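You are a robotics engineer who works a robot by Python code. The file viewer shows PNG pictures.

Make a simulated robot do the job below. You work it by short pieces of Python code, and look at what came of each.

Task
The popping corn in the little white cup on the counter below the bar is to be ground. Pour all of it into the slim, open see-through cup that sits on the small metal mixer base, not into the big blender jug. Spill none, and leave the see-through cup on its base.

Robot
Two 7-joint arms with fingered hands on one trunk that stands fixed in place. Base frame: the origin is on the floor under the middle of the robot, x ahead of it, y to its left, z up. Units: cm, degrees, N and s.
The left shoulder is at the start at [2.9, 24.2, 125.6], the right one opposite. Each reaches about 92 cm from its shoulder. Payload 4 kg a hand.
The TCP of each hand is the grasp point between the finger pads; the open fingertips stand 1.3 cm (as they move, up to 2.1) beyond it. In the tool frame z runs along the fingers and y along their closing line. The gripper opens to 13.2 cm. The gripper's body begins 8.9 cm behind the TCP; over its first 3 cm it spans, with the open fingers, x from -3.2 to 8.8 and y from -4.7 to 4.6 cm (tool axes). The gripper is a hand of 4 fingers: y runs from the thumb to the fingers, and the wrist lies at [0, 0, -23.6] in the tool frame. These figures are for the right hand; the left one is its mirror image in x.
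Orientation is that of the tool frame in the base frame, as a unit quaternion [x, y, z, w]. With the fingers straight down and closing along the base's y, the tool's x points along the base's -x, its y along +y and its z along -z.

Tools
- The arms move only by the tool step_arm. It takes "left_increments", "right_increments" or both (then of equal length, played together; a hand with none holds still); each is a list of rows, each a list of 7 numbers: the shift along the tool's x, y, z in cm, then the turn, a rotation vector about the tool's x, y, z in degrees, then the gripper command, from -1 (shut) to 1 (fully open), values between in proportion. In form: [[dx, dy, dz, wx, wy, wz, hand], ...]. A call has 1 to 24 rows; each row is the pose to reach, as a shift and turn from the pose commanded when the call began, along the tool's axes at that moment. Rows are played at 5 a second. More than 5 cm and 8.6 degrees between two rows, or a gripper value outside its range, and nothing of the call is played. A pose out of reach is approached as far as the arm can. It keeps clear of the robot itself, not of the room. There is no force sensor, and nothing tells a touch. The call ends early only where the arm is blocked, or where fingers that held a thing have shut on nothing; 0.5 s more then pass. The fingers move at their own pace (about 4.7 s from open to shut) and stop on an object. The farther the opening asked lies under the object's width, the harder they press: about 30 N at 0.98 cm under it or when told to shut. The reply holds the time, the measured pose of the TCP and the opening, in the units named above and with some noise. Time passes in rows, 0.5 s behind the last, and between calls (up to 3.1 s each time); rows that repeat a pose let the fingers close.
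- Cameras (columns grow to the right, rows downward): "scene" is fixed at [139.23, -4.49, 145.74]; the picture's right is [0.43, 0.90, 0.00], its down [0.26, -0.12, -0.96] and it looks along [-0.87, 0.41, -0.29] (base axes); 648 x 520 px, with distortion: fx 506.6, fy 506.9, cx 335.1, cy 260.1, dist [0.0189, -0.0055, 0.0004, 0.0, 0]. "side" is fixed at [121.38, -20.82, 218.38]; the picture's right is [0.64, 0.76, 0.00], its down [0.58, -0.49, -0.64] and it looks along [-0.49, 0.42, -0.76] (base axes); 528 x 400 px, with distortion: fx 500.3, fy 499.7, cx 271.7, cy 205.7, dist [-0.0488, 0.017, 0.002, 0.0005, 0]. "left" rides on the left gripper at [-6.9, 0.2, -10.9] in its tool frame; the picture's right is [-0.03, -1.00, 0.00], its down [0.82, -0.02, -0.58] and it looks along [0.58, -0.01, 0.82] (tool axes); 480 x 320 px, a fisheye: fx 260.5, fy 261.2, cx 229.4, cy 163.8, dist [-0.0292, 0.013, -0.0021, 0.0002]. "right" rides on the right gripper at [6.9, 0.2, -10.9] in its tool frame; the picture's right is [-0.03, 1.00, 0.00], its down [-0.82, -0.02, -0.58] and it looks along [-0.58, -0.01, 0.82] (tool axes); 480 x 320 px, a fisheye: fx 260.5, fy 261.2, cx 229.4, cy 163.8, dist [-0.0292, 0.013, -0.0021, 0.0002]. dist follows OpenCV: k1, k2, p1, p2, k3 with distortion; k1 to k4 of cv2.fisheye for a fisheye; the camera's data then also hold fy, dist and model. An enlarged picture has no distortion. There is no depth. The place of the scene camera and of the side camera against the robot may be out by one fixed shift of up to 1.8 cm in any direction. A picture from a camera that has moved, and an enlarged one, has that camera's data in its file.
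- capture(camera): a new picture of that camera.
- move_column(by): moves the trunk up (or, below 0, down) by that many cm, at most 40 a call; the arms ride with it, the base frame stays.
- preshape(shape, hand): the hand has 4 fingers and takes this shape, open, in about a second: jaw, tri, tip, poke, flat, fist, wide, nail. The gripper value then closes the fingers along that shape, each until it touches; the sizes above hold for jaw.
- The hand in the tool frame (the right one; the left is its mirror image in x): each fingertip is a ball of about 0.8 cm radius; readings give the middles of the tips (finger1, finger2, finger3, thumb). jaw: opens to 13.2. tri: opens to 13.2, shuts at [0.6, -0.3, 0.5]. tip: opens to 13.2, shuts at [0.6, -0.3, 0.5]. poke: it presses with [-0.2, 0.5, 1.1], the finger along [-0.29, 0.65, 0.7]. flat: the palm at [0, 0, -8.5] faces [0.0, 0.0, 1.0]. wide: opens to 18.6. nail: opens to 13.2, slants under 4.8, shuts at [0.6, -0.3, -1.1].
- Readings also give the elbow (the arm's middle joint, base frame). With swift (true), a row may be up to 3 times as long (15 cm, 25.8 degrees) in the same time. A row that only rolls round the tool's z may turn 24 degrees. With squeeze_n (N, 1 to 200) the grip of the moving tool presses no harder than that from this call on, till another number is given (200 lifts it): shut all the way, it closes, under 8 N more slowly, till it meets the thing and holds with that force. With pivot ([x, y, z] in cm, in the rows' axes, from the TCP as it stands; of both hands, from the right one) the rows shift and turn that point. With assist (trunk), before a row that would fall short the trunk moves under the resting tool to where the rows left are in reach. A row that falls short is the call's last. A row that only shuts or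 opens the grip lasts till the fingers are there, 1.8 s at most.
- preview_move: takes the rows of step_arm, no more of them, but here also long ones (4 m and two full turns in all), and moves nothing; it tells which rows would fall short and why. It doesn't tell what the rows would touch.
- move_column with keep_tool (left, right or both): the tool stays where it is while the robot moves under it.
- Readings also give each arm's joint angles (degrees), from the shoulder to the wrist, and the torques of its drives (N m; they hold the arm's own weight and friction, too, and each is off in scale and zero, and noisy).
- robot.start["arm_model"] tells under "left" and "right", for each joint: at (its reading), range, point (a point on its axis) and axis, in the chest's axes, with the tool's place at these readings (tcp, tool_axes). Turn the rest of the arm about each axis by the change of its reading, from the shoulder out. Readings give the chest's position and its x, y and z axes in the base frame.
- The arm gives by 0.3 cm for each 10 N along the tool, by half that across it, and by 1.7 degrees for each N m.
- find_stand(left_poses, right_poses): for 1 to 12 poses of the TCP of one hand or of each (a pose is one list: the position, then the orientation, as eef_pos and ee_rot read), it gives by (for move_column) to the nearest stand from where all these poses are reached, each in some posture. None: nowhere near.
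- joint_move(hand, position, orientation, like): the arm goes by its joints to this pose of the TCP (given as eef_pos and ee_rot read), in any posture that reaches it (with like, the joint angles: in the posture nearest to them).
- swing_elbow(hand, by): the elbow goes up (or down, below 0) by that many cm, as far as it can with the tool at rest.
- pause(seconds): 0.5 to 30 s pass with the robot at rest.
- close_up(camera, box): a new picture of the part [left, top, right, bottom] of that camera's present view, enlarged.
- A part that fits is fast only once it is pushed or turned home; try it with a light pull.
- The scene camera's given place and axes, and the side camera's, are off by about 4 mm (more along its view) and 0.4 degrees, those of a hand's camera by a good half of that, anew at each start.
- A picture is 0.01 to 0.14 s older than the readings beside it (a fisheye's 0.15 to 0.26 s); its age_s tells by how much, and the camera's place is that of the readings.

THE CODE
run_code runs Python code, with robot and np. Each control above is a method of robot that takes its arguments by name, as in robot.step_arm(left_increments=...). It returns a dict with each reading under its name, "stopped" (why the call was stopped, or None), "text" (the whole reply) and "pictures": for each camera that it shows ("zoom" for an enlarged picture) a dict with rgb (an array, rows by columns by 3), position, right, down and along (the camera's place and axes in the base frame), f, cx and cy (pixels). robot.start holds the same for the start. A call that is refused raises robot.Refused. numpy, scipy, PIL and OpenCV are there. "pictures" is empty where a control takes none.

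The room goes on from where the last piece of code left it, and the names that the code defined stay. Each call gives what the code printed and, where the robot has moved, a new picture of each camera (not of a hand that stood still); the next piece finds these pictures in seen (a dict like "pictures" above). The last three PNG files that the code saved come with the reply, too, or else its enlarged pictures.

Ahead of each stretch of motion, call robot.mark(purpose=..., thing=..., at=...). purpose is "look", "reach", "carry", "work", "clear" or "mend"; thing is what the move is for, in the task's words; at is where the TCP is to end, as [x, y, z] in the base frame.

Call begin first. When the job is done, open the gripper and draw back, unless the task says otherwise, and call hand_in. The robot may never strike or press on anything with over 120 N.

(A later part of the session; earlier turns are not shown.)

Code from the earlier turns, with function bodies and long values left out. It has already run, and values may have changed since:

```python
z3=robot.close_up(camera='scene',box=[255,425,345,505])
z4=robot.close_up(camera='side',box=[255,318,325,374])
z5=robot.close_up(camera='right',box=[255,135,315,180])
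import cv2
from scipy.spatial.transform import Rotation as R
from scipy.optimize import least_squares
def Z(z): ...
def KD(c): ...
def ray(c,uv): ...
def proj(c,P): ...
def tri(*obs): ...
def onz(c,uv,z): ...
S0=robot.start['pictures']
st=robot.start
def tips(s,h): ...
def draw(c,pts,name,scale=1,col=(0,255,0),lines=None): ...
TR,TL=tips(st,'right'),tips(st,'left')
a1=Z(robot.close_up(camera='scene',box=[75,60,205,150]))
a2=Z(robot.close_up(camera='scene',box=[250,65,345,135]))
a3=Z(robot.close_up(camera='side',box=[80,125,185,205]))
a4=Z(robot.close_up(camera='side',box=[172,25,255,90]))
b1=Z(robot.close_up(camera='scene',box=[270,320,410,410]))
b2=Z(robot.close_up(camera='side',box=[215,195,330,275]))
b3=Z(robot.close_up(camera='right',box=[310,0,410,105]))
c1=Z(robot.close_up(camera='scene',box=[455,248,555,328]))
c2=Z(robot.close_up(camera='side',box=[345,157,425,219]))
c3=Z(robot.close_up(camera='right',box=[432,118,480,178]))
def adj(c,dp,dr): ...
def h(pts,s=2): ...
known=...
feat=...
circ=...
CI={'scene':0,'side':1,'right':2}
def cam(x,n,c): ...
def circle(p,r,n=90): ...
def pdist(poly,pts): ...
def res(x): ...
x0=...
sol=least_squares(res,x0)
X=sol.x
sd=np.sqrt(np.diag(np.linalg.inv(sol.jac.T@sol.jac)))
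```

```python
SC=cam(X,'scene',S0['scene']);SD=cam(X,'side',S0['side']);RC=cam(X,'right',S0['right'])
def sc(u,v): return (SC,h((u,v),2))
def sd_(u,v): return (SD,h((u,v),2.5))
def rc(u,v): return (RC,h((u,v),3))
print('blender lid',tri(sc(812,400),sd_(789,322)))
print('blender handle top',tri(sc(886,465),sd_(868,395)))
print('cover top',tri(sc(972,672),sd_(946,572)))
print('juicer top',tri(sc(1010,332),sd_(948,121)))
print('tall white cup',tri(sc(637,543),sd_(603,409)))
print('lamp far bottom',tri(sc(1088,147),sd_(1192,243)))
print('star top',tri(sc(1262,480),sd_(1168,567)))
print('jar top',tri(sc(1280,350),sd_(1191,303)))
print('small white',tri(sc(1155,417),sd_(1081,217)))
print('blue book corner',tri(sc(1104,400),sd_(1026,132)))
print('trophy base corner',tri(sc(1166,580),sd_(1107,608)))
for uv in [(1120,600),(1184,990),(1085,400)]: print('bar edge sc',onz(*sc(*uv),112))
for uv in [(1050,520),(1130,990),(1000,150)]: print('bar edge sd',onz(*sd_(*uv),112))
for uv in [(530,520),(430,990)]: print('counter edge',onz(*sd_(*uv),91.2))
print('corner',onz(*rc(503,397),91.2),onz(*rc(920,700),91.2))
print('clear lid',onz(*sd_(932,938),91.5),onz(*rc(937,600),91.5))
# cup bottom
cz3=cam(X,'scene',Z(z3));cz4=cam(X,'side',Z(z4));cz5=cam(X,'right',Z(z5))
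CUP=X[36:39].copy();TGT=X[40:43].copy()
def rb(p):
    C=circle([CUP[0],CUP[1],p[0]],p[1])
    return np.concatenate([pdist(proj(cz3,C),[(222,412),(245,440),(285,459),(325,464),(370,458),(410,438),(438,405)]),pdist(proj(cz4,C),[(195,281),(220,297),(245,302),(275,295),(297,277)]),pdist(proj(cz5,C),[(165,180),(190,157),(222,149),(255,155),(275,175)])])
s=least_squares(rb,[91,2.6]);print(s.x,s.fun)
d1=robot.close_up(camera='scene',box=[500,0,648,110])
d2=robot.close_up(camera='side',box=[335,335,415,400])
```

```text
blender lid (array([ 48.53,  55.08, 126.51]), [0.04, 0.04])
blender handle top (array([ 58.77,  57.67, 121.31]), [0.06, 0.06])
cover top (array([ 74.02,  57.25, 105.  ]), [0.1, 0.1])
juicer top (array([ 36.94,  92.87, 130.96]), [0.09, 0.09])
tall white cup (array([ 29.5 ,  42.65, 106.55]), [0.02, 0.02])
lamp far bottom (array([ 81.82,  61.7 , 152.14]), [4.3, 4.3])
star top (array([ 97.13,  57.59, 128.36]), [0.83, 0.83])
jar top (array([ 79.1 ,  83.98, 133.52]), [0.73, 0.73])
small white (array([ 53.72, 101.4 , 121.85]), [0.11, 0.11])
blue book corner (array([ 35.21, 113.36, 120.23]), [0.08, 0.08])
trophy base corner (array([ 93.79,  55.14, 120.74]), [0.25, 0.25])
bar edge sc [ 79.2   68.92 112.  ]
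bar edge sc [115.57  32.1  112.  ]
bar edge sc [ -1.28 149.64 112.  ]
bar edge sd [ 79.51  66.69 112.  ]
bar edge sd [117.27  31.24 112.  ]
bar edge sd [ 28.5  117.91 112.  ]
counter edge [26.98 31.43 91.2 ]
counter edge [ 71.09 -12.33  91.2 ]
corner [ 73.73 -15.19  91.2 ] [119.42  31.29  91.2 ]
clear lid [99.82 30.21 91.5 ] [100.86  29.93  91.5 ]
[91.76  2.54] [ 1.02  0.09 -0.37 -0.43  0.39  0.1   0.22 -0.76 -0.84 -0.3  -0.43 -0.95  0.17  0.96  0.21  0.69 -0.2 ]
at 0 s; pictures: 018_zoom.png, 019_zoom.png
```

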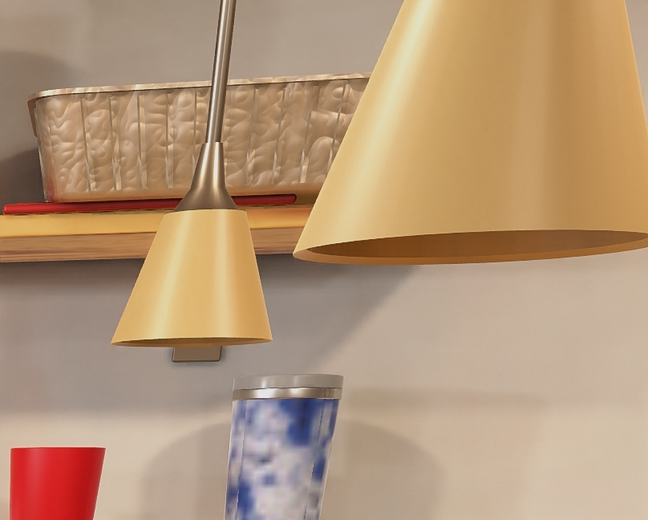

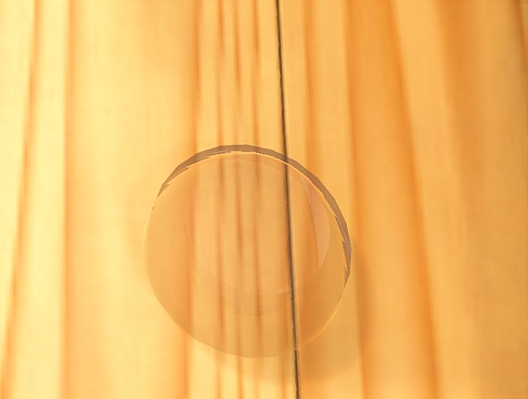

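```python
print('lamp near bottom',tri(sc(1245,100),sd_(1192,243)))
for z in (117,119,121):
    print(z,[onz(*sc(*uv),z)[:2].sum().round(1) for uv in [(1125,600),(1195,965),(1078,352)]],[onz(*sd_(*uv),z)[:2].sum().round(1) for uv in [(1050,520),(1130,990),(1000,150)]])
AM=st['arm_model']
def fk(hand,q,chest=None):
    m=AM[hand]; Rm=np.eye(3); t=np.zeros(3); pts=[];axs=[]
    for i in range(7):
        p=np.array(m['point'][i]);a=np.array(m['axis'][i]);a=a/np.linalg.norm(a)
        pts.append(Rm@p+t);axs.append(Rm@a)
        Ri=cv2.Rodrigues(a*np.radians(q[i]-m['at'][i]))[0]
        t=t+Rm@(p-Ri@p); Rm=Rm@Ri
    tcp=Rm@np.array(m['tcp'])+t; Rt=Rm@np.array(m['tool_axes']).T
    cp,ca=chest if chest is not None else (np.array(st['chest position']),np.array(st['chest axes']).T)
    return ca@tcp+cp,ca@Rt,np.array(pts)@ca.T+cp,np.array(axs)@ca.T
for hd in ('left','right'):
    p,Rt,pts,ax=fk(hd,st[hd+'_joint angles']);print(p,Rt,pts,np.linalg.norm(np.diff(pts,axis=0),axis=1),np.linalg.norm(pts[3]-pts[1]),np.linalg.norm(pts[5]-pts[3]),sep='\n')
def ori(az,pitch,up=1):
    # tool z toward azimuth az, pitched down; tool x up (up=1) or down (-1)
    a,p=np.radians([az,pitch]); z=np.array([np.cos(a)*np.cos(p),np.sin(a)*np.cos(p),-np.sin(p)])
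    x=up*np.array([np.cos(a)*np.sin(p),np.sin(a)*np.sin(p),np.cos(p)]); return np.stack([x,np.cross(z,x),z],1)
def pose(p,Rm): return list(map(float,p))+list(map(float,R.from_matrix(Rm).as_quat()))
for az,pi in ((-10,20),(-10,40),(20,20),(40,20)):
    print('L',az,pi,robot.find_stand(left_poses=[pose([80.9,17.5,94.5],ori(az,pi,-1))])['text'])
for az,pi in ((28,20),(28,40),(50,20)):
    print('R',az,pi,robot.find_stand(right_poses=[pose([80.9,17.5,94.5],ori(az,pi,1))])['text'])
print('R',robot.find_stand(right_poses=[pose([70,63,122],ori(55,0,1))])['text'])
print('L',robot.find_stand(left_poses=[pose([70,63,122],ori(45,0,-1))])['text'])
```

```text
lamp near bottom (array([ 84.74,  66.52, 153.03]), [0.97, 0.97])
117 [np.float64(146.7), np.float64(146.6), np.float64(146.9)] [np.float64(144.0), np.float64(146.2), np.float64(144.2)]
119 [np.float64(145.9), np.float64(145.8), np.float64(146.1)] [np.float64(143.2), np.float64(145.3), np.float64(143.4)]
121 [np.float64(145.0), np.float64(145.0), np.float64(145.2)] [np.float64(142.3), np.float64(144.4), np.float64(142.5)]
[ 26.95  38.62 144.37]
[[-1.  0.  0.]
 [ 0.  1.  0.]
 [-0.  0. -1.]]
[[  2.85  17.15 125.51]
 [  2.85  24.35 125.51]
 [  1.24  31.72 132.96]
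 [  0.01  47.99 151.84]
 [  8.43  46.39 158.56]
 [ 26.95  38.6  168.  ]
 [ 26.94  38.62 162.51]]
[ 7.2  10.6  24.95 10.9  22.19  5.49]
35.49242615303931
32.78803233518967
[ 46.9    3.22 143.43]
[[-1.  0. -0.]
 [ 0.  1.  0.]
 [ 0.  0. -1.]]
[[  2.84 -16.93 125.51]
 [  2.84 -24.13 125.52]
 [  9.76 -22.76 133.44]
 [ 26.34 -16.65 151.04]
 [ 33.52 -11.72 157.58]
 [ 46.92   3.22 167.07]
 [ 46.92   3.21 161.56]]
[ 7.2  10.61 24.94 10.89 22.2   5.5 ]
35.49573148215345
32.78697922016587
L -10 20 by: -20.0
L -10 40 by: -30.0
L 20 20 by: -20.0
L 40 20 by: -20.0
R 28 20 by: -40.0
R 28 40 by: None
R 50 20 by: -40.0
R by: None
L by: 0.0
at 0 s; pictures: scene, side
```

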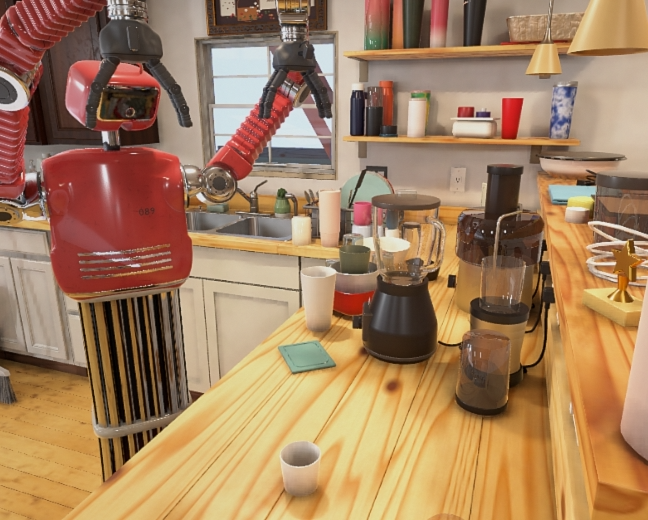

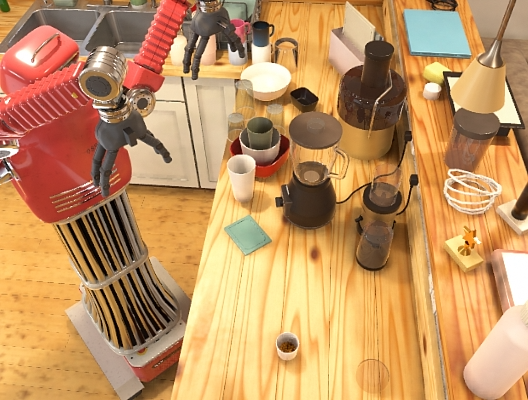

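```python
def rows_from(p0,R0,poses):
    out=[]
    for p,Rm,g in poses:
        out.append([float(v) for v in np.concatenate([R0.T@(np.array(p)-p0),np.degrees(R.from_matrix(R0.T@Rm).as_rotvec()),[g]])])
    return out
p0=np.array(st['left_eef_pos']);R0=R.from_quat(st['left_ee_rot']).as_matrix()
for az,pi in ((-5,25),(-5,40),(20,30),(40,30)):
    r=robot.preview_move(left_increments=rows_from(p0,R0,[([60,22,120],ori(az,50,-1),1),([80.9,17.5,94.5],ori(az,pi,-1),1)]))
    print(az,pi,{k:v for k,v in r.items() if k!='pictures'})
```

```text
-5 25 {'stopped': None, 'text': 'left hand would fall short: row 2 (row 2: joint 1, 2 at its end (1 is at the shoulder); short by 14.4 cm and 11.0 degrees; another posture of the arm reaches the last pose; with assist the robot looks for a place from which the rows are in reach)\nleft fingertips at the last pose, as now bent (base frame): [[82.7, 24.8, 96.0], [81.2, 24.9, 92.8], [79.9, 10.2, 92.8], [81.4, 10.0, 96.0]]', 'left hand would fall short': 'row 2 (row 2: joint 1, 2 at its end (1 is at the shoulder); short by 14.4 cm and 11.0 degrees; another posture of the arm reaches the last pose; with assist the robot looks for a place from which the rows are in reach)', 'left fingertips at the last pose, as now bent (base frame)': [[82.7, 24.8, 96.0], [81.2, 24.9, 92.8], [79.9, 10.2, 92.8], [81.4, 10.0, 96.0]]}
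-5 40 {'stopped': None, 'text': 'left hand would fall short: row 2 (row 2: joint 1, 2 at its end (1 is at the shoulder); short by 14.9 cm and 4.0 degrees; another posture of the arm reaches the last pose; with assist the robot looks for a place from which the rows are in reach)\nleft fingertips at the last pose, as now bent (base frame): [[83.0, 24.7, 95.7], [80.7, 24.9, 92.9], [79.4, 10.2, 92.9], [81.7, 10.0, 95.7]]', 'left hand would fall short': 'row 2 (row 2: joint 1, 2 at its end (1 is at the shoulder); short by 14.9 cm and 4.0 degrees; another posture of the arm reaches the last pose; with assist the robot looks for a place from which the rows are in reach)', 'left fingertips at the last pose, as now bent (base frame)': [[83.0, 24.7, 95.7], [80.7, 24.9, 92.9], [79.4, 10.2, 92.9], [81.7, 10.0, 95.7]]}
20 30 {'stopped': None, 'text': 'left hand would fall short: row 2 (row 2: joint 1, 2 at its end (1 is at the shoulder); short by 22.9 cm and 13.0 degrees; another posture of the arm reaches the last pose; with assist the robot looks for a place from which the rows are in reach)\nleft fingertips at the last pose, as now bent (base frame): [[79.6, 24.9, 95.9], [77.9, 24.3, 92.8], [82.9, 10.4, 92.8], [84.6, 11.0, 95.9]]', 'left hand would fall short': 'row 2 (row 2: joint 1, 2 at its end (1 is at the shoulder); short by 22.9 cm and 13.0 degrees; another posture of the arm reaches the last pose; with assist the robot looks for a place from which the rows are in reach)', 'left fingertips at the last pose, as now bent (base frame)': [[79.6, 24.9, 95.9], [77.9, 24.3, 92.8], [82.9, 10.4, 92.8], [84.6, 11.0, 95.9]]}
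40 30 {'stopped': None, 'text': 'left hand would fall short: row 1, 2 (row 1: the arm would meet the other arm; short by 4.9 cm and 6.0 degrees; another posture of the arm reaches the last pose; with assist the robot looks for a place from which the rows are in reach)\nleft fingertips at the last pose, as now bent (base frame): [[77.1, 24.0, 95.9], [75.7, 22.9, 92.8], [85.2, 11.5, 92.8], [86.6, 12.7, 95.9]]', 'left hand would fall short': 'row 1, 2 (row 1: the arm would meet the other arm; short by 4.9 cm and 6.0 degrees; another posture of the arm reaches the last pose; with assist the robot looks for a place from which the rows are in reach)', 'left fingertips at the last pose, as now bent (base frame)': [[77.1, 24.0, 95.9], [75.7, 22.9, 92.8], [85.2, 11.5, 92.8], [86.6, 12.7, 95.9]]}
at 0 s; pictures: scene, side
```

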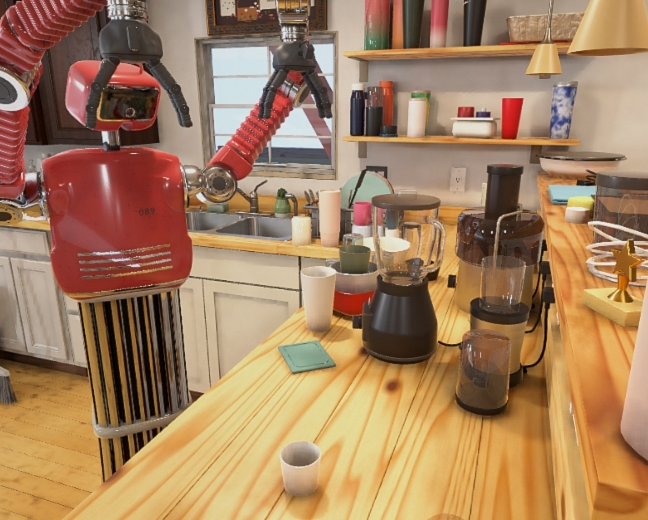

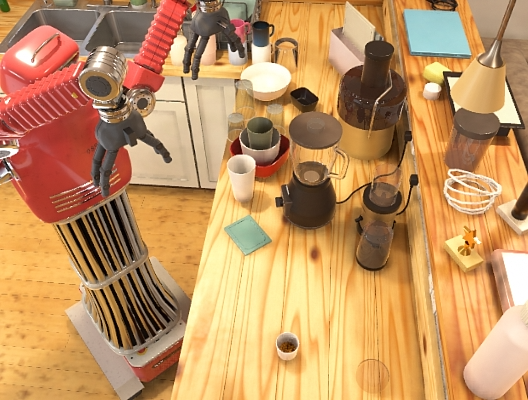

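```python
LIM=np.array(AM['left']['range'])
def ik(p,Rm,q0,chest=None,it=60,hand='left'):
    q=np.array(q0,float)
    for _ in range(it):
        t,Rt,pts,ax=fk(hand,q,chest)
        e=np.concatenate([(np.array(p)-t)/30,cv2.Rodrigues(Rm@Rt.T)[0].ravel()])
        if np.linalg.norm(e)<2e-4: break
        J=np.concatenate([np.cross(ax,t-pts).T/30,ax.T])
        dq=J.T@np.linalg.solve(J@J.T+1e-4*np.eye(6),e)
        dq*=min(1,.3/np.abs(dq).max()); q=np.clip(q+np.degrees(dq),LIM[:,0],LIM[:,1])
    return q,np.linalg.norm(e)
def swivel(pts):
    s,e,w=pts[1],pts[3],pts[5];n=(w-s)/np.linalg.norm(w-s)
    u=np.array([0,0,1.])-n*n[2];u/=np.linalg.norm(u);l=np.cross(u,n)
    return np.degrees(np.arctan2((e-s)@l,(e-s)@u))  # 0 up, 90 left(out), 180 down
def iks(p,Rm,sw,q0,chest=None):
    def f(q):
        t,Rt,pts,ax=fk('left',q,chest)
        return np.concatenate([(np.array(p)-t)/30,cv2.Rodrigues(Rm@Rt.T)[0].ravel(),[np.radians((swivel(pts)-sw+180)%360-180)*.3]])
    s=least_squares(f,np.clip(q0,LIM[:,0]+1,LIM[:,1]-1),bounds=(LIM[:,0],LIM[:,1]),x_scale=57,max_nfev=60);return s.x,np.linalg.norm(s.fun)
# obstacles: vertical cylinders (x,y,r,z0,z1)
OBS={'blender':(48.5,55.1,7.0,105,128),'blbase':(48.5,55.1,8.8,91,106),'blhandle':(57,57.3,3,107,123),'cover':(74,57.3,5,91,106),
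 'tall':(29.5,42.7,4.5,91,106.6),'bowls':(23.5,55,11,91,108),'juicer':(37,92.9,13,91,131),'tgt':(67.65,65.9,4.2,105,116.5),'mixer':(67.65,65.9,5.8,91,107.2),
 'lamp':(84.7,66.5,7.5,152,230),'jar':(79,84,7,118,134),'wire':(87,70,8,118,128),'trophy':(97,57.6,5,118,129),'bottle':(115,43,6,118,145)}
def odist(P,skip=()):
    P=np.atleast_2d(P);o={}
    for k,(x,y,r,z0,z1) in OBS.items():
        if k in skip: continue
        a=np.hypot(P[:,0]-x,P[:,1]-y)-r;b=np.maximum(z0-P[:,2],P[:,2]-z1)
        o[k]=np.hypot(np.maximum(a,0),np.maximum(b,0))+np.minimum(np.maximum(a,b),0)
    for k,c,z in (('counter',58.5,91.4),('bar',143,119.5)):
        if k in skip: continue
        a=(c-P[:,0]-P[:,1])/2**.5;b=P[:,2]-z
        o[k]=np.hypot(np.maximum(a,0),np.maximum(b,0))+np.minimum(np.maximum(a,b),0)
    return o
def seg(a,b,r,n): return [np.r_[np.array(a)+(np.array(b)-np.array(a))*t,r] for t in np.linspace(0,1,n)]
def hand_sph(w=5.6):
    y=w/2+.8;S=[]
    for sx in (-1.8,1.8):
        for sy in (-1,1):
            S+=seg((sx,sy*y,.5),(sx,sy*y,-2.1),.95,4)+seg((sx,sy*y,-2.1),(sx,sy*max(y-1,4.7),-5.6),1.15,4)+seg((sx,sy*max(y-1,4.7),-5.6),(sx,sy*3,-10.5),1.2,4)
    S+=seg((0,-1.6,-12),(0,1.6,-12),3.8,3)+seg((0,0,-15),(0,0,-19),3.6,3)+seg((-6.9,0,-11),(-7.2,0,-14),2,2)
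    return np.array(S)
HS=hand_sph()
def clear_(S,skip=()):
    o=odist(S[:,:3],skip);o={k:float((v-S[:,3]).min()) for k,v in o.items()};k=min(o,key=o.get);return k,round(o[k],1)
def hand_clear(p,Rm,skip=(),H=None):
    H=HS if H is None else H
    return clear_(np.c_[H[:,:3]@Rm.T+p,H[:,3]],skip)
def arm_clear(q,chest=None):
    t,Rt,pts,ax=fk('left',q,chest)
    return clear_(np.array(seg(pts[1],pts[3],6,10)+seg(pts[3],pts[5],5.2,10)+seg(pts[5]-ax[5]*2.5,pts[5]+ax[5]*2.5,5,3)))
G=np.array([80.9,17.5,94.5])
for az,pi in ((-5,25),(15,25),(30,25)):
  for sw in (0,30,60,90,120):
    for q0 in ([90,10,-90,60,90,40,0],[90,10,-90,60,-90,40,0],[90,10,-90,60,0,-40,90],[90,10,90,60,0,-40,-90],[90,10,90,60,90,40,0]):
        q,e=iks(G,ori(az,pi,-1),sw,q0)
        if e<.01: print(az,pi,sw,q.round(0),fk('left',q)[2][3],arm_clear(q))
```

```text
-5 25 90 [ 72.  26. -91.  65.   9. -34. 172.] [ 33.94  37.31 114.34] ('tall', 2.1)
-5 25 90 [ 72.  26. -91.  65.   9. -34. 172.] [ 33.94  37.31 114.34] ('tall', 2.1)
-5 25 120 [ 56.  23. -59.  65.   7. -36. 144.] [ 31.11  35.46 107.14] ('tall', -3.0)
-5 25 120 [ 56.  23. -59.  65.   7. -36. 144.] [ 31.11  35.46 107.14] ('tall', -3.0)
15 25 60 [  87.   12. -124.   59. -156.   51.   22.] [ 37.73  29.15 121.05] ('counter', 6.0)
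15 25 120 [ 60.  14. -64.  59.  -7. -56. 166.] [ 33.14  30.15 107.94] ('tall', 2.7)
15 25 120 [ 60.  14. -64.  59.  -7. -56. 166.] [ 33.14  30.15 107.94] ('tall', 2.7)
30 25 60 [  84.    2. -124.   43. -145.   61.   20.] [ 37.72  22.76 119.11] ('counter', 6.0)
at 0 s; pictures: none, as the robot has not moved
```

```python
e1=Z(robot.close_up(camera='scene',box=[350,180,480,290]))
e2=Z(robot.close_up(camera='side',box=[270,100,380,195]))
e3=Z(robot.close_up(camera='side',box=[40,30,200,200]))
```

```text
at 0 s; pictures: 035_zoom.png, 036_zoom.png, 037_zoom.png
```

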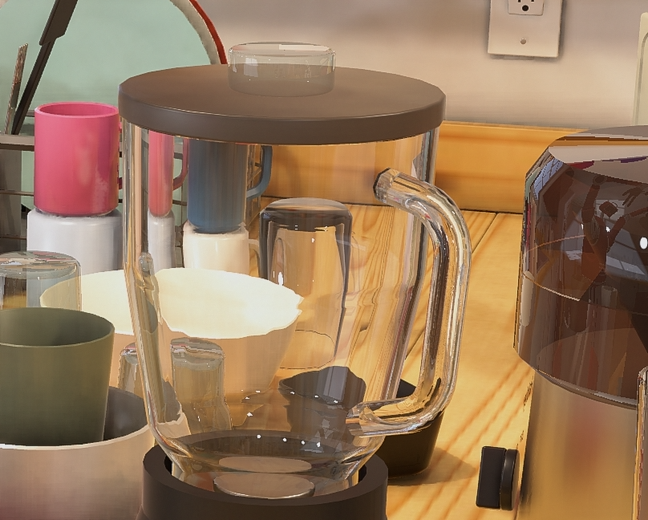

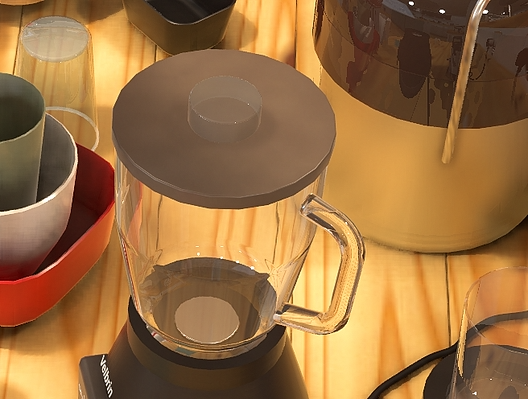

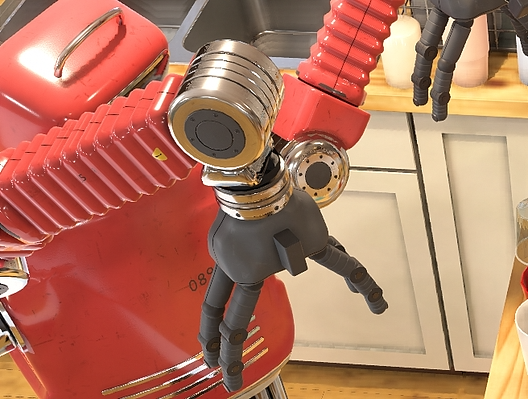

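```python
E1=cam(X,'scene',e1);E2=cam(X,'side',e2)
print('knob top',tri((E1,(282,50)),(E2,(226,99))))
print('handle root',tri((E1,(385,186)),(E2,(309,205))))
print('handle bend',tri((E1,(437,205)),(E2,(343,225))),tri((E1,(456,245)),(E2,(355,252))))
print('handle low',tri((E1,(432,405)),(E2,(333,321))))
print('lid edge',onz(E1,(445,97),126.5),onz(E1,(119,87),126.5))
OBS['blender']=(48.5,55.1,7.2,105,126.7);OBS['knob']=(48.5,55.1,2.5,105,128.5);OBS['blhandle']=(58.3,57.6,1.3,109,122.7);OBS['blhandle2']=(56.3,57.1,1.3,109,123.3)
CH=5.6;CR=3.0;ZC=91.4
def cup_sph():
    S=[]
    for zz,rr in ((0,2.9),(-2.8,2.7),(-5.5,2.45)):
        for t in np.linspace(0,2*np.pi,24,endpoint=False): S.append([rr*np.cos(t),rr*np.sin(t),zz,.1])
    return np.array(S)
def grasp_rel(phi,zt=94.6,back=1.0):
    Rg=ori(0,phi,-1); tcp=np.array([-back,0,zt-97.0])
    CS=cup_sph(); CS[:,:3]=(CS[:,:3]-tcp)@Rg
    return Rg.T@(-tcp),Rg.T@np.array([0,0,1.]),CS
def pour_pose(rim,axis,az,P,rho,hl,off=1.5):
    Rm=ori(az,P,-1)@R.from_euler('z',rho,degrees=True).as_matrix()
    a=Rm@axis; th=np.degrees(np.arccos(a[2])); d=np.r_[a[:2],0]/np.linalg.norm(a[:2])
    low=np.array([0,0,-1.])+a*a[2];low/=np.linalg.norm(low)
    lip=TGT-off*d+[0,0,hl]; p=lip-CR*low-Rm@rim
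    return p,Rm,th,np.degrees(np.arctan2(d[1],d[0]))
def chest_at(dz): return (np.array(st['chest position'])+[0,0,dz],np.array(st['chest axes']).T)
rim,axis,CS=grasp_rel(15)
print(rim,axis)
for az in (70,80,90):
  for P in (25,35):
    print('az,P',az,P)
    for rho in (60,80,100,120,140):
        p,Rm,th,psi=pour_pose(rim,axis,az,P,rho,2.0)
        s=f'{rho} th{th:.0f} psi{psi:.0f} {p} hand{hand_clear(p,Rm)} {hand_clear(p,Rm,("tgt",))} cup{hand_clear(p,Rm,H=CS)}'
        if rho in (60,140):
          for dz in (0,15):
            for sw in (70,110):
                q,e=iks(p,Rm,sw,[110,25,-110,50,-150,80,20-rho],chest_at(dz)); s+=f'\n      dz{dz} sw{sw} {q.round(0)} e{e:.3f} {arm_clear(q,chest_at(dz))}'
        print(s)
```

```text
knob top (array([ 48.73,  54.97, 128.53]), [0.0, 0.0])
handle root (array([ 55.83,  56.02, 123.56]), [0.11, 0.11])
handle bend (array([ 58.31,  56.85, 123.11]), [0.01, 0.01]) (array([ 59.62,  56.93, 121.62]), [0.04, 0.04])
handle low (array([ 58.57,  57.  , 114.23]), [0.02, 0.02])
lid edge [ 52.41  61.38 126.5 ] [ 43.86  49.32 126.5 ]
[-2.58  0.    0.34] [-0.97  0.   -0.26]
az,P 70 25
60 th57 psi-22 [ 62.35  67.04 120.01] hand('blhandle', -2.6) ('blhandle', -2.6) cup('tgt', 0.7)
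      dz0 sw70 [ 120.   56. -128.   77. -138.   81.  -54.] e0.000 ('blender', -1.3)
      dz0 sw110 [  81.   58.  -64.   77. -164.   93.  -74.] e0.021 ('blender', -4.2)
      dz15 sw70 [  97.   57. -117.   75. -149.   78.  -43.] e0.000 ('blender', -1.6)
      dz15 sw110 [  70.   58.  -71.   74. -164.   84.  -59.] e0.080 ('blender', -0.7)
80 th75 psi-30 [ 63.11  67.44 121.16] hand('blhandle', -1.7) ('blhandle', -1.7) cup('tgt', 1.5)
100 th92 psi-38 [ 64.14  67.5  122.07] hand('blhandle', -0.7) ('blhandle', -0.7) cup('tgt', 2.0)
120 th109 psi-48 [ 65.29  67.27 122.67] hand('blhandle', 0.2) ('blhandle', 0.2) cup('tgt', 2.0)
140 th124 psi-61 [ 66.36  66.8  122.94] hand('blhandle', 1.0) ('blhandle', 1.0) cup('tgt', 2.0)
      dz0 sw70 [ 117.   49. -123.   64. -135.   79. -140.] e0.000 ('blender', 1.5)
      dz0 sw110 [  88.   51.  -68.   64. -164.   89. -158.] e0.015 ('blender', -2.4)
      dz15 sw70 [  98.   50. -115.   64. -145.   75. -128.] e0.000 ('blender', 2.4)
      dz15 sw110 [  76.   51.  -73.   64. -164.   81. -144.] e0.065 ('knob', 2.0)
az,P 70 35
60 th57 psi-16 [ 62.19  66.55 120.18] hand('blhandle', -1.7) ('blhandle', -1.7) cup('tgt', 0.7)
      dz0 sw70 [ 124.   54. -129.   73. -125.   79.  -61.] e0.000 ('blender', 1.0)
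      dz0 sw110 [  84.   57.  -62.   73. -156.   95.  -79.] e0.000 ('blender', -2.3)
      dz15 sw70 [ 102.   57. -119.   73. -136.   74.  -49.] e0.000 ('blender', 0.8)
      dz15 sw110 [  62.   55.  -52.   73. -164.   87.  -70.] e0.001 ('knob', 0.6)
80 th73 psi-27 [ 62.98  67.33 121.23] hand('blhandle', -0.7) ('blhandle', -0.7) cup('tgt', 1.4)
100 th89 psi-38 [ 64.05  67.69 122.09] hand('blhandle', 0.9) ('blhandle', 0.9) cup('tgt', 2.0)
120 th104 psi-50 [ 65.23  67.68 122.68] hand('tgt', 1.7) ('blhandle', 1.7) cup('tgt', 2.0)
140 th117 psi-66 [ 66.34  67.39 123.  ] hand('blhandle', 2.0) ('blhandle', 2.0) cup('tgt', 2.0)
      dz0 sw70 [ 119.   47. -124.   56. -122.   76. -149.] e0.000 ('knob', 3.4)
      dz0 sw110 [  92.   49.  -68.   56. -155.   89. -164.] e0.000 ('blender', -0.5)
      dz15 sw70 [ 101.   50. -117.   59. -132.   71. -137.] e0.000 ('blender', 4.6)
      dz15 sw110 [  72.   49.  -59.   59. -162.   82. -154.] e0.000 ('knob', 2.6)
az,P 80 25
60 th57 psi-12 [ 62.23  66.11 120.01] hand('blhandle', -0.9) ('blhandle', -0.9) cup('tgt', 0.7)
      dz0 sw70 [ 115.   50. -123.   69. -136.   90.  -51.] e0.000 ('blender', -0.5)
      dz0 sw110 [  86.   52.  -71.   69. -164.  100.  -69.] e0.035 ('blender', -3.6)
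      dz15 sw70 [  95.   50. -114.   66. -144.   85.  -41.] e0.000 ('blender', 0.9)
      dz15 sw110 [  74.   51.  -74.   66. -164.   92.  -55.] e0.075 ('blender', -0.1)
80 th75 psi-20 [ 62.92  66.62 121.16] hand('blhandle', -0.7) ('blhandle', -0.7) cup('tgt', 1.5)
100 th92 psi-28 [ 63.92  66.86 122.07] hand('blhandle', -0.8) ('blhandle', -0.8) cup('tgt', 2.0)
120 th109 psi-38 [ 65.09  66.84 122.67] hand('blhandle', 0.6) ('blhandle', 0.6) cup('tgt', 2.0)
140 th124 psi-51 [ 66.23  66.56 122.94] hand('tgt', 1.9) ('blhandle', 2.0) cup('tgt', 2.0)
      dz0 sw70 [ 112.   42. -119.   53. -134.   85. -139.] e0.000 ('blender', 1.7)
      dz0 sw110 [  92.   44.  -74.   52. -164.   93. -153.] e0.032 ('blender', -1.5)
      dz15 sw70 [  95.   43. -113.   52. -142.   81. -127.] e0.000 ('blender', 3.9)
      dz15 sw110 [  79.   44.  -76.   52. -164.   87. -140.] e0.065 ('blender', 2.6)
az,P 80 35
60 th57 psi-6 [ 62.16  65.59 120.18] hand('blhandle', 0.3) ('blhandle', 0.3) cup('tgt', 0.7)
      dz0 sw70 [ 118.   49. -124.   65. -124.   87.  -56.] e0.000 ('blender', 2.3)
      dz0 sw110 [  87.   51.  -65.   65. -159.  101.  -74.] e0.000 ('blender', -2.1)
      dz15 sw70 [  99.   51. -116.   65. -133.   82.  -45.] e0.000 ('blender', 3.2)
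      dz15 sw110 [  68.   50.  -59.   65. -164.   93.  -64.] e0.008 ('blender', 1.2)
80 th73 psi-17 [ 62.81  66.5  121.23] hand('blhandle', -0.5) ('blhandle', -0.5) cup('tgt', 1.4)
100 th89 psi-28 [ 63.8   67.04 122.09] hand('blhandle', 0.1) ('blhandle', 0.1) cup('tgt', 2.0)
120 th104 psi-40 [ 64.96  67.23 122.68] hand('tgt', 1.7) ('blhandle', 1.7) cup('tgt', 2.0)
140 th117 psi-56 [ 66.1   67.13 123.  ] hand('tgt', 2.2) ('blhandle', 2.4) cup('tgt', 2.0)
      dz0 sw70 [ 113.   40. -120.   44. -122.   83. -147.] e0.000 ('blender', 3.9)
      dz0 sw110 [  95.   41.  -70.   44. -159.   92. -159.] e0.000 ('blender', 0.2)
      dz15 sw70 [  98.   43. -114.   49. -130.   77. -135.] e0.000 ('blender', 6.3)
      dz15 sw110 [  77.   43.  -62.   49. -164.   87. -149.] e0.000 ('knob', 3.7)
az,P 90 25
60 th57 psi-2 [ 62.28  65.16 120.01] hand('tgt', 0.3) ('blhandle', 0.8) cup('tgt', 0.7)
      dz0 sw70 [ 110.   43. -118.   57. -134.   96.  -50.] e0.000 ('blender', 0.1)
      dz0 sw110 [  90.   45.  -76.   57. -164.  104.  -64.] e0.044 ('blender', -2.3)
      dz15 sw70 [  92.   42. -112.   54. -140.   91.  -40.] e0.000 ('blender', 2.3)
      dz15 sw110 [  76.   43.  -76.   54. -164.   97.  -52.] e0.068 ('blender', 0.8)
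80 th75 psi-10 [ 62.86  65.79 121.16] hand('tgt', 0.6) ('blhandle', 1.0) cup('tgt', 1.5)
100 th92 psi-18 [ 63.81  66.2  122.07] hand('blhandle', 0.6) ('blhandle', 0.6) cup('tgt', 2.0)
120 th109 psi-28 [ 64.97  66.38 122.67] hand('blhandle', 0.8) ('blhandle', 0.8) cup('tgt', 2.0)
140 th124 psi-41 [ 66.13  66.31 122.94] hand('tgt', 1.9) ('blhandle', 2.0) cup('tgt', 2.0)
      dz0 sw70 [ 106.   32. -115.   33. -134.   88. -141.] e0.000 ('blender', 2.4)
      dz0 sw110 [  96.   34.  -79.   33. -164.   93. -149.] e0.044 ('blender', 0.9)
      dz15 sw70 [  91.   33. -110.   33. -138.   84. -130.] e0.000 ('blender', 5.1)
      dz15 sw110 [  82.   33.  -78.   32. -164.   87. -138.] e0.063 ('blender', 4.1)
az,P 90 35
60 th57 psi4 [ 62.3   64.64 120.18] hand('tgt', 0.6) ('blhandle', 1.8) cup('tgt', 0.7)
      dz0 sw70 [ 113.   42. -119.   53. -124.   94.  -54.] e0.000 ('blender', 2.3)
      dz0 sw110 [  90.   43.  -67.   53. -162.  105.  -69.] e0.000 ('blender', -1.5)
      dz15 sw70 [  96.   44. -114.   54. -129.   88.  -43.] e0.000 ('blender', 4.6)
      dz15 sw110 [  73.   43.  -63.   54. -164.   98.  -58.] e0.009 ('blender', 1.9)
80 th73 psi-7 [ 62.78  65.65 121.23] hand('tgt', 0.8) ('blhandle', 0.9) cup('tgt', 1.4)
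100 th89 psi-18 [ 63.66  66.35 122.09] hand('blhandle', 0.5) ('blhandle', 0.5) cup('tgt', 2.0)
120 th104 psi-30 [ 64.77  66.74 122.68] hand('blhandle', 1.3) ('blhandle', 1.3) cup('tgt', 2.0)
140 th117 psi-46 [ 65.91  66.85 123.  ] hand('tgt', 2.2) ('blhandle', 2.8) cup('tgt', 2.0)
      dz0 sw70 [ 106.   28. -115.   19. -123.   85. -151.] e0.000 ('blender', 3.9)
      dz0 sw110 [  99.   29.  -72.   19. -162.   89. -156.] e0.000 ('blender', 3.1)
      dz15 sw70 [  94.   34. -111.   30. -127.   81. -136.] e0.000 ('blender', 6.8)
      dz15 sw110 [  82.   33.  -67.   30. -164.   87. -145.] e0.005 ('blender', 5.3)
at 0 s; pictures: none, as the robot has not moved
```

```python
OBS['blhandle']=(59.3,57.0,1.2,113,122.8);OBS['blhandle2']=(57.3,56.6,1.6,113,124.4);OBS['blender']=(48.4,55.1,7.4,118,126.7);OBS['jug']=(48.4,55.1,6.8,105,118)
def wr(p,Rm,dz): return np.linalg.norm(p-23.6*Rm[:,2]-np.array([2.85,24.3,125.5+dz]))
rim,axis,CS=grasp_rel(15)
for side in (1,-1):
  for th,hl in ((60,3.5),(80,3),(100,2.5),(115,2.5)):
    print('side',side,'tilt',th,' cols az 50..100; cell: other/target clearance/wrist dist')
    for P in (25,35,45,55):
        c=(np.cos(np.radians(th))-np.sin(np.radians(P))*np.sin(np.radians(15)))/(np.cos(np.radians(P))*np.cos(np.radians(15)))
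        if abs(c)>1: continue
        rho=side*np.degrees(np.arccos(c)); s=f' P{P} rho{rho:5.0f}: '
        for az in (40,50,60,70,80,90):
            p,Rm,t_,psi=pour_pose(rim,axis,az,P,rho,hl,1.3)
            k,v=hand_clear(p,Rm,('tgt',)); 
            s+=f'{az}:{v:4.1f}/{hand_clear(p,Rm)[1]:4.1f}/{wr(p,Rm,12):.1f}  '
        print(s)
for dz in (0,10,20):
    print(robot.find_stand(left_poses=[pose([70,40,170+dz],ori(20,-20,-1))])['text'])
```

```text
side 1 tilt 60  cols az 50..100; cell: other/target clearance/wrist dist
 P25 rho   63: 40:-2.2/-2.2/54.9  50:-2.2/-2.2/54.8  60:-2.7/-2.7/55.7  70:-2.6/-2.6/57.5  80:-0.8/-0.8/60.0  90: 0.9/ 0.9/63.1  
 P35 rho   64: 40:-1.1/-1.1/56.2  50:-1.4/-1.4/56.1  60:-1.0/-1.0/56.8  70:-0.7/-0.7/58.3  80:-0.5/-0.5/60.6  90: 1.1/ 1.1/63.4  
 P45 rho   62: 40: 0.5/ 0.5/58.4  50: 0.2/ 0.2/58.1  60: 0.3/ 0.3/58.7  70:-0.2/-0.2/59.9  80: 0.1/ 0.1/61.8  90: 1.5/ 1.5/64.2  
 P55 rho   59: 40: 2.3/ 2.3/61.0  50: 1.9/ 1.9/60.7  60: 0.7/ 0.7/61.0  70: 0.1/ 0.1/62.0  80: 0.7/ 0.7/63.5  90: 1.9/ 1.9/65.4  
side 1 tilt 80  cols az 50..100; cell: other/target clearance/wrist dist
 P25 rho   86: 40:-1.4/-1.4/55.5  50:-1.5/-1.5/55.6  60:-2.1/-2.1/56.5  70:-1.9/-1.9/58.4  80:-1.1/-1.1/60.9  90: 0.2/ 0.2/63.9  
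 P35 rho   88: 40: 0.1/ 0.1/57.4  50:-0.3/-0.3/57.3  60:-0.1/-0.1/58.1  70: 0.1/ 0.1/59.6  80:-0.2/-0.2/61.8  90: 0.1/ 0.1/64.4  
 P45 rho   91: 40: 2.1/ 2.1/60.1  50: 1.7/ 1.7/59.9  60: 1.7/ 1.7/60.4  70: 1.7/ 1.7/61.6  80: 0.8/ 0.8/63.3  90: 0.5/ 0.5/65.5  
 P55 rho   94: 40: 4.4/ 2.9/63.6  50: 3.8/ 2.9/63.3  60: 3.1/ 2.9/63.5  70: 2.9/ 2.9/64.2  80: 1.9/ 1.9/65.4  90: 1.5/ 1.5/67.0  
side 1 tilt 100  cols az 50..100; cell: other/target clearance/wrist dist
 P25 rho  109: 40:-0.9/-0.9/55.9  50:-1.1/-1.1/56.2  60:-1.6/-1.6/57.4  70:-1.2/-1.2/59.4  80: 0.1/ 0.1/62.0  90: 0.1/ 0.1/65.1  
 P35 rho  114: 40: 0.9/ 0.9/58.1  50: 0.7/ 0.7/58.3  60: 0.8/ 0.8/59.3  70: 1.0/ 1.0/61.0  80: 1.5/ 1.5/63.2  90: 1.1/ 1.1/65.9  
 P45 rho  121: 40: 3.4/ 2.5/61.3  50: 3.1/ 2.5/61.4  60: 3.1/ 2.5/62.1  70: 2.7/ 2.5/63.4  80: 2.6/ 2.5/65.1  90: 2.5/ 2.5/67.2  
 P55 rho  134: 40: 4.5/ 3.2/65.3  50: 4.4/ 3.2/65.3  60: 4.3/ 3.2/65.8  70: 4.2/ 3.2/66.6  80: 3.8/ 3.2/67.9  90: 3.7/ 3.2/69.4  
side 1 tilt 115  cols az 50..100; cell: other/target clearance/wrist dist
 P25 rho  127: 40:-0.5/-0.5/56.1  50:-0.7/-0.7/56.6  60:-0.8/-0.8/58.1  70:-0.3/-0.3/60.2  80: 1.0/ 1.0/63.0  90: 1.2/ 1.2/66.2  
 P35 rho  136: 40: 0.5/ 0.5/58.4  50: 1.6/ 1.6/58.9  60: 1.7/ 1.7/60.1  70: 1.9/ 1.9/62.0  80: 2.1/ 2.1/64.3  90: 2.7/ 2.6/67.1  
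 P45 rho  152: 40: 1.3/ 1.3/61.8  50: 2.3/ 2.3/62.2  60: 3.6/ 3.5/63.2  70: 4.0/ 3.5/64.7  80: 3.5/ 3.5/66.6  90: 3.4/ 3.4/68.9  
side -1 tilt 60  cols az 50..100; cell: other/target clearance/wrist dist
 P25 rho  -63: 40:-0.9/-0.9/56.7  50: 0.9/ 0.9/58.9  60: 2.8/ 0.9/61.8  70: 3.9/ 0.9/65.2  80: 3.0/ 0.9/68.9  90: 2.5/ 0.9/72.8  
 P35 rho  -64: 40: 0.5/ 0.5/58.0  50: 2.0/ 1.5/60.1  60: 3.2/ 1.5/62.8  70: 3.8/ 1.5/66.0  80: 3.1/ 1.5/69.5  90: 2.6/ 1.5/73.1  
 P45 rho  -62: 40: 1.8/ 1.8/60.0  50: 2.5/ 2.2/62.0  60: 3.4/ 2.2/64.4  70: 3.7/ 2.2/67.3  80: 3.2/ 2.2/70.4  90: 2.7/ 2.2/73.7  
 P55 rho  -59: 40: 1.5/ 1.5/62.6  50: 2.8/ 2.8/64.3  60: 3.6/ 3.0/66.4  70: 3.8/ 3.0/68.9  80: 3.0/ 3.0/71.6  90: 2.6/ 2.6/74.4  
side -1 tilt 80  cols az 50..100; cell: other/target clearance/wrist dist
 P25 rho  -86: 40:-0.5/-0.5/57.0  50: 1.1/ 1.1/59.0  60: 1.9/ 1.7/61.7  70: 2.5/ 1.7/64.9  80: 3.3/ 1.7/68.5  90: 2.4/ 1.7/72.2  
 P35 rho  -88: 40: 1.3/ 1.3/58.8  50: 2.5/ 2.0/60.7  60: 3.6/ 2.0/63.2  70: 4.0/ 2.0/66.1  80: 3.6/ 2.0/69.3  90: 2.6/ 2.0/72.7  
 P45 rho  -91: 40: 2.6/ 2.4/61.5  50: 3.5/ 2.4/63.2  60: 4.4/ 2.4/65.3  70: 4.0/ 2.4/67.9  80: 3.8/ 2.4/70.7  90: 2.8/ 2.4/73.6  
 P55 rho  -94: 40: 3.5/ 2.9/64.9  50: 4.4/ 2.9/66.4  60: 4.1/ 2.9/68.2  70: 3.9/ 2.9/70.2  80: 4.0/ 2.9/72.5  90: 2.9/ 2.9/74.9  
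side -1 tilt 100  cols az 50..100; cell: other/target clearance/wrist dist
 P25 rho -109: 40:-1.0/-1.0/57.0  50:-1.0/-1.0/58.8  60:-0.4/-0.4/61.2  70: 0.3/ 0.3/64.2  80: 1.4/ 1.4/67.6  90: 1.8/ 1.6/71.2  
 P35 rho -114: 40: 0.7/ 0.7/59.1  50: 0.7/ 0.7/60.7  60: 1.2/ 1.2/62.8  70: 1.6/ 1.6/65.5  80: 2.6/ 2.0/68.4  90: 1.9/ 1.9/71.6  
 P45 rho -121: 40: 2.7/ 2.5/62.2  50: 2.7/ 2.5/63.5  60: 2.8/ 2.5/65.3  70: 3.1/ 2.5/67.4  80: 2.6/ 2.5/69.9  90: 1.9/ 1.9/72.5  
 P55 rho -134: 40: 4.4/ 3.2/66.0  50: 4.4/ 3.2/67.0  60: 3.9/ 3.2/68.3  70: 3.1/ 3.1/69.9  80: 2.5/ 2.5/71.7  90: 2.1/ 2.1/73.7  
side -1 tilt 115  cols az 50..100; cell: other/target clearance/wrist dist
 P25 rho -127: 40:-1.9/-1.9/56.8  50:-1.7/-1.7/58.3  60:-1.5/-1.5/60.5  70:-0.6/-0.6/63.3  80: 0.6/ 0.6/66.6  90: 2.3/ 2.1/70.1  
 P35 rho -136: 40:-1.1/-1.1/59.0  50:-0.9/-0.9/60.3  60:-0.4/-0.4/62.2  70: 0.5/ 0.5/64.6  80: 1.9/ 1.9/67.4  90: 2.6/ 2.6/70.5  
 P45 rho -152: 40: 0.7/ 0.7/62.1  50: 1.0/ 1.0/63.1  60: 1.2/ 1.2/64.5  70: 2.2/ 2.2/66.4  80: 3.4/ 3.4/68.7  90: 3.2/ 3.2/71.1  
by: 10.0
by: 20.0
by: 20.0
at 0 s; pictures: scene, side
```

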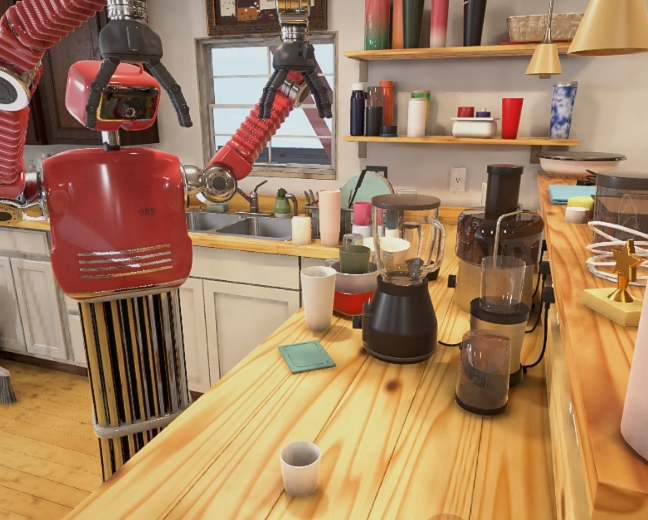

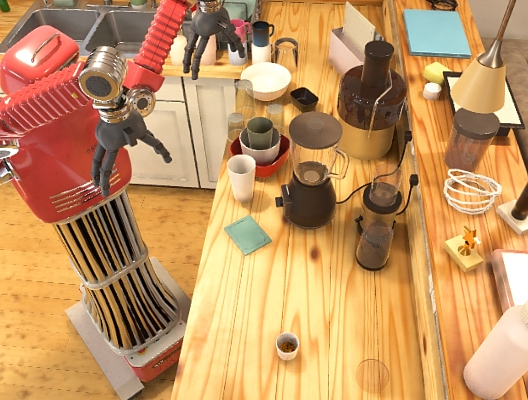

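```python
for phi in (12,18):
  for az in (15,25,35):
    Rg=ori(az,phi,-1);Gp=np.array([80.9,17.55,94.6])-1.0*np.array([np.cos(np.radians(az)),np.sin(np.radians(az)),0])
    print('phi,az',phi,az,round(wr(Gp,Rg,0),1))
    for sw,q0 in ((40,[90,5,-140,50,-140,60,30]),(55,[90,5,-130,50,-150,60,30]),(150,[50,10,-30,50,-50,-45,160]),(175,[50,0,-10,50,-70,-45,160])):
        q,e=iks(Gp,Rg,sw,q0); print('   ',sw,q.round(0),round(e,3),arm_clear(q))
phi=15;rim,axis,CS=grasp_rel(phi)
def rho_of(th,P,phi): return np.degrees(np.arccos(np.clip((np.cos(np.radians(th))-np.sin(np.radians(P))*np.sin(np.radians(phi)))/(np.cos(np.radians(P))*np.cos(np.radians(phi))),-1,1)))
for side,sched in ((-1,[(60,45,58,3.5),(80,48,56,3),(100,52,53,2.5),(112,50,60,2.8)]),(1,[(60,55,45,4),(80,55,45,3),(100,52,52,2.5),(115,45,62,2.5)])):
    for th,P,az,hl in sched:
        rho=side*rho_of(th,P,phi);p,Rm,t_,psi=pour_pose(rim,axis,az,P,rho,hl,1.3)
        print(side,th,round(rho),round(psi),p,hand_clear(p,Rm),hand_clear(p,Rm,('tgt',)),hand_clear(p,Rm,H=CS),round(wr(p,Rm,18),1))
        for sw in (50,90,130,170):
            q,e=iks(p,Rm,sw,[90,40,sw-180,40,(-30-sw if side<0 else 150-sw),-side*60,(-60 if side<0 else 120)-rho],chest_at(18));print('     ',sw,q.round(0),round(e,3),arm_clear(q,chest_at(18)))
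```

```text
phi,az 12 15 62.0
    40 [  90.    5. -144.   60. -163.   59.   47.] 0.0 ('counter', 1.4)
    55 [  88.    6. -137.   59. -164.   59.   40.] 0.053 ('counter', 2.0)
    150 [ 43.   5. -37.  60. -43. -46. 164.] 0.0 ('counter', 0.8)
    175 [ 38.  -6. -15.  60. -55. -36. 151.] 0.0 ('counter', 1.0)
phi,az 12 25 64.2
    40 [  87.   -2. -144.   50. -151.   63.   42.] 0.0 ('counter', 1.3)
    55 [  83.    3. -130.   50. -162.   66.   35.] 0.0 ('counter', 1.1)
    150 [ 48.  -0. -39.  51. -49. -55. 172.] 0.004 ('counter', 0.8)
    175 [ 43.  -9. -17.  50. -66. -46. 165.] 0.0 ('counter', 0.8)
phi,az 12 35 67.1
    40 [  81.   -9. -145.   32. -139.   65.   33.] 0.0 ('counter', 1.1)
    55 [  78.   -6. -131.   32. -152.   67.   29.] 0.0 ('counter', 1.0)
    150 [ 51.  -5. -36.  45. -52. -63. 172.] 0.072 ('counter', 2.3)
    175 [ 49. -13. -17.  40. -71. -55. 172.] 0.038 ('counter', 1.6)
phi,az 18 15 61.6
    40 [  93.    5. -144.   62. -157.   54.   43.] 0.0 ('counter', 3.7)
    55 [  88.   11. -130.   62. -164.   57.   33.] 0.002 ('counter', 3.5)
    150 [ 45.   6. -36.  62. -32. -49. 155.] 0.0 ('counter', 3.3)
    175 [ 40.  -6. -15.  62. -43. -41. 140.] 0.0 ('counter', 3.7)
phi,az 18 25 63.7
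    40 [  90.   -1. -143.   53. -145.   59.   38.] 0.0 ('counter', 3.6)
    55 [  86.    4. -130.   53. -155.   63.   31.] 0.0 ('counter', 3.5)
    150 [ 49.   0. -39.  53. -39. -58. 165.] 0.0 ('counter', 3.2)
    175 [ 44.  -9. -17.  53. -56. -49. 155.] 0.0 ('counter', 3.3)
phi,az 18 35 66.5
    40 [  85.   -8. -144.   36. -133.   63.   30.] 0.0 ('counter', 3.4)
    55 [  82.   -4. -130.   36. -146.   66.   26.] 0.0 ('counter', 3.4)
    150 [ 54.  -6. -38.  41. -44. -64. 172.] 0.025 ('counter', 3.7)
    175 [ 53. -13. -17.  36. -65. -57. 170.] 0.0 ('counter', 3.2)
-1 60 -62 139 [ 71.13  61.94 122.02] ('tgt', 2.2) ('blhandle', 3.2) ('tgt', 2.3) 64.1
      50 [ 107.   39. -138.   51. -103.   53.   55.] 0.0 ('blender', 8.4)
      90 [  86.   46.  -88.   51. -135.   69.   45.] 0.0 ('knob', 7.1)
      130 [  68.   39.  -40.   51. -164.   77.   30.] 0.011 ('blender', 4.4)
      170 [  67.   38.  -32.   49. -164.   77.   23.] 0.2 ('blender', 4.8)
-1 80 -92 157 [ 71.37  63.62 122.78] ('tgt', 2.5) ('wire', 4.5) ('bar', 2.1) 65.3
      50 [ 106.   39. -138.   45.  -95.   51.   73.] 0.0 ('blender', 9.4)
      90 [  88.   45.  -88.   45. -128.   66.   66.] 0.0 ('knob', 7.8)
      130 [  71.   39.  -39.   45. -161.   75.   53.] 0.0 ('knob', 5.5)
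      170 [  70.   37.  -28.   42. -164.   75.   46.] 0.171 ('knob', 5.6)
-1 100 -129 -176 [ 70.67  65.62 123.26] ('tgt', 3.0) ('blhandle2', 3.9) ('bar', 1.5) 66.1
      50 [ 106.   40. -138.   39.  -85.   51.   97.] 0.0 ('knob', 10.3)
      90 [  90.   46.  -89.   39. -121.   64.   94.] 0.0 ('knob', 8.6)
      130 [  74.   40.  -40.   39. -154.   73.   83.] 0.0 ('knob', 6.3)
      170 [  73.   36.  -23.   37. -164.   74.   75.] 0.135 ('knob', 6.3)
-1 112 -157 -144 [ 69.46  66.9  123.9 ] ('blhandle2', 2.6) ('blhandle2', 2.6) ('bar', 2.4) 66.0
      50 [ 107.   41. -138.   40.  -90.   54.  134.] 0.0 ('blender', 10.3)
      90 [  90.   46.  -89.   40. -125.   67.  129.] 0.0 ('knob', 8.7)
      130 [  74.   40.  -40.   40. -159.   76.  118.] 0.0 ('knob', 6.4)
      170 [  73.   38.  -28.   38. -164.   76.  111.] 0.163 ('knob', 6.6)
1 60 59 -27 [ 62.69  67.83 122.63] ('blender', 2.4) ('blender', 2.4) ('tgt', 2.7) 60.7
      50 [ 121.   56. -147.   64.   89.  -46.   88.] 0.026 ('knob', 7.5)
      90 [ 89.  65. -88.  65.  63. -65.  83.] 0.0 ('knob', 7.6)
      130 [ 56.  53. -24.  65.  34. -81.  67.] 0.0 ('knob', 5.7)
      170 [ 53.  33.  12.  65.   2. -88.  46.] 0.0 ('blender', 2.6)
1 80 94 -57 [ 64.8   69.21 122.86] ('tgt', 2.9) ('blender', 4.1) ('tgt', 2.7) 63.2
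      50 [ 117.   52. -147.   55.   98.  -45.   45.] 0.004 ('knob', 8.5)
      90 [ 90.  60. -89.  55.  65. -63.  42.] 0.0 ('knob', 8.6)
      130 [ 63.  51. -30.  55.  34. -77.  29.] 0.0 ('knob', 6.0)
      170 [ 59.  34.   9.  55.   2. -83.  11.] 0.0 ('blender', 3.6)
1 100 129 -79 [ 66.6   68.74 123.26] ('tgt', 3.0) ('bar', 4.6) ('bar', 2.3) 64.0
      50 [ 114.   48. -144.   51.   92.  -47.   21.] 0.0 ('knob', 8.7)
      90 [ 90.  56. -89.  51.  59. -64.  16.] 0.0 ('knob', 8.4)
      130 [ 66.  48. -34.  51.  28. -77.   2.] 0.0 ('knob', 5.4)
      170 [ 61.  32.   6.  51.  -5. -80. -16.] 0.0 ('knob', 3.7)
1 115 152 -88 [ 67.24  67.71 123.6 ] ('tgt', 3.5) ('blhandle', 3.9) ('tgt', 2.5) 63.5
      50 [ 111.   45. -142.   54.   77.  -53.   20.] 0.0 ('blender', 7.5)
      90 [ 88.  53. -88.  54.  46. -70.  10.] 0.0 ('knob', 7.1)
      130 [ 65.  44. -35.  54.  15. -79.  -7.] 0.0 ('knob', 4.2)
      170 [ 60.  28.   5.  54. -17. -79. -26.] 0.0 ('blender', 2.8)
at 0 s; pictures: none, as the robot has not moved
```

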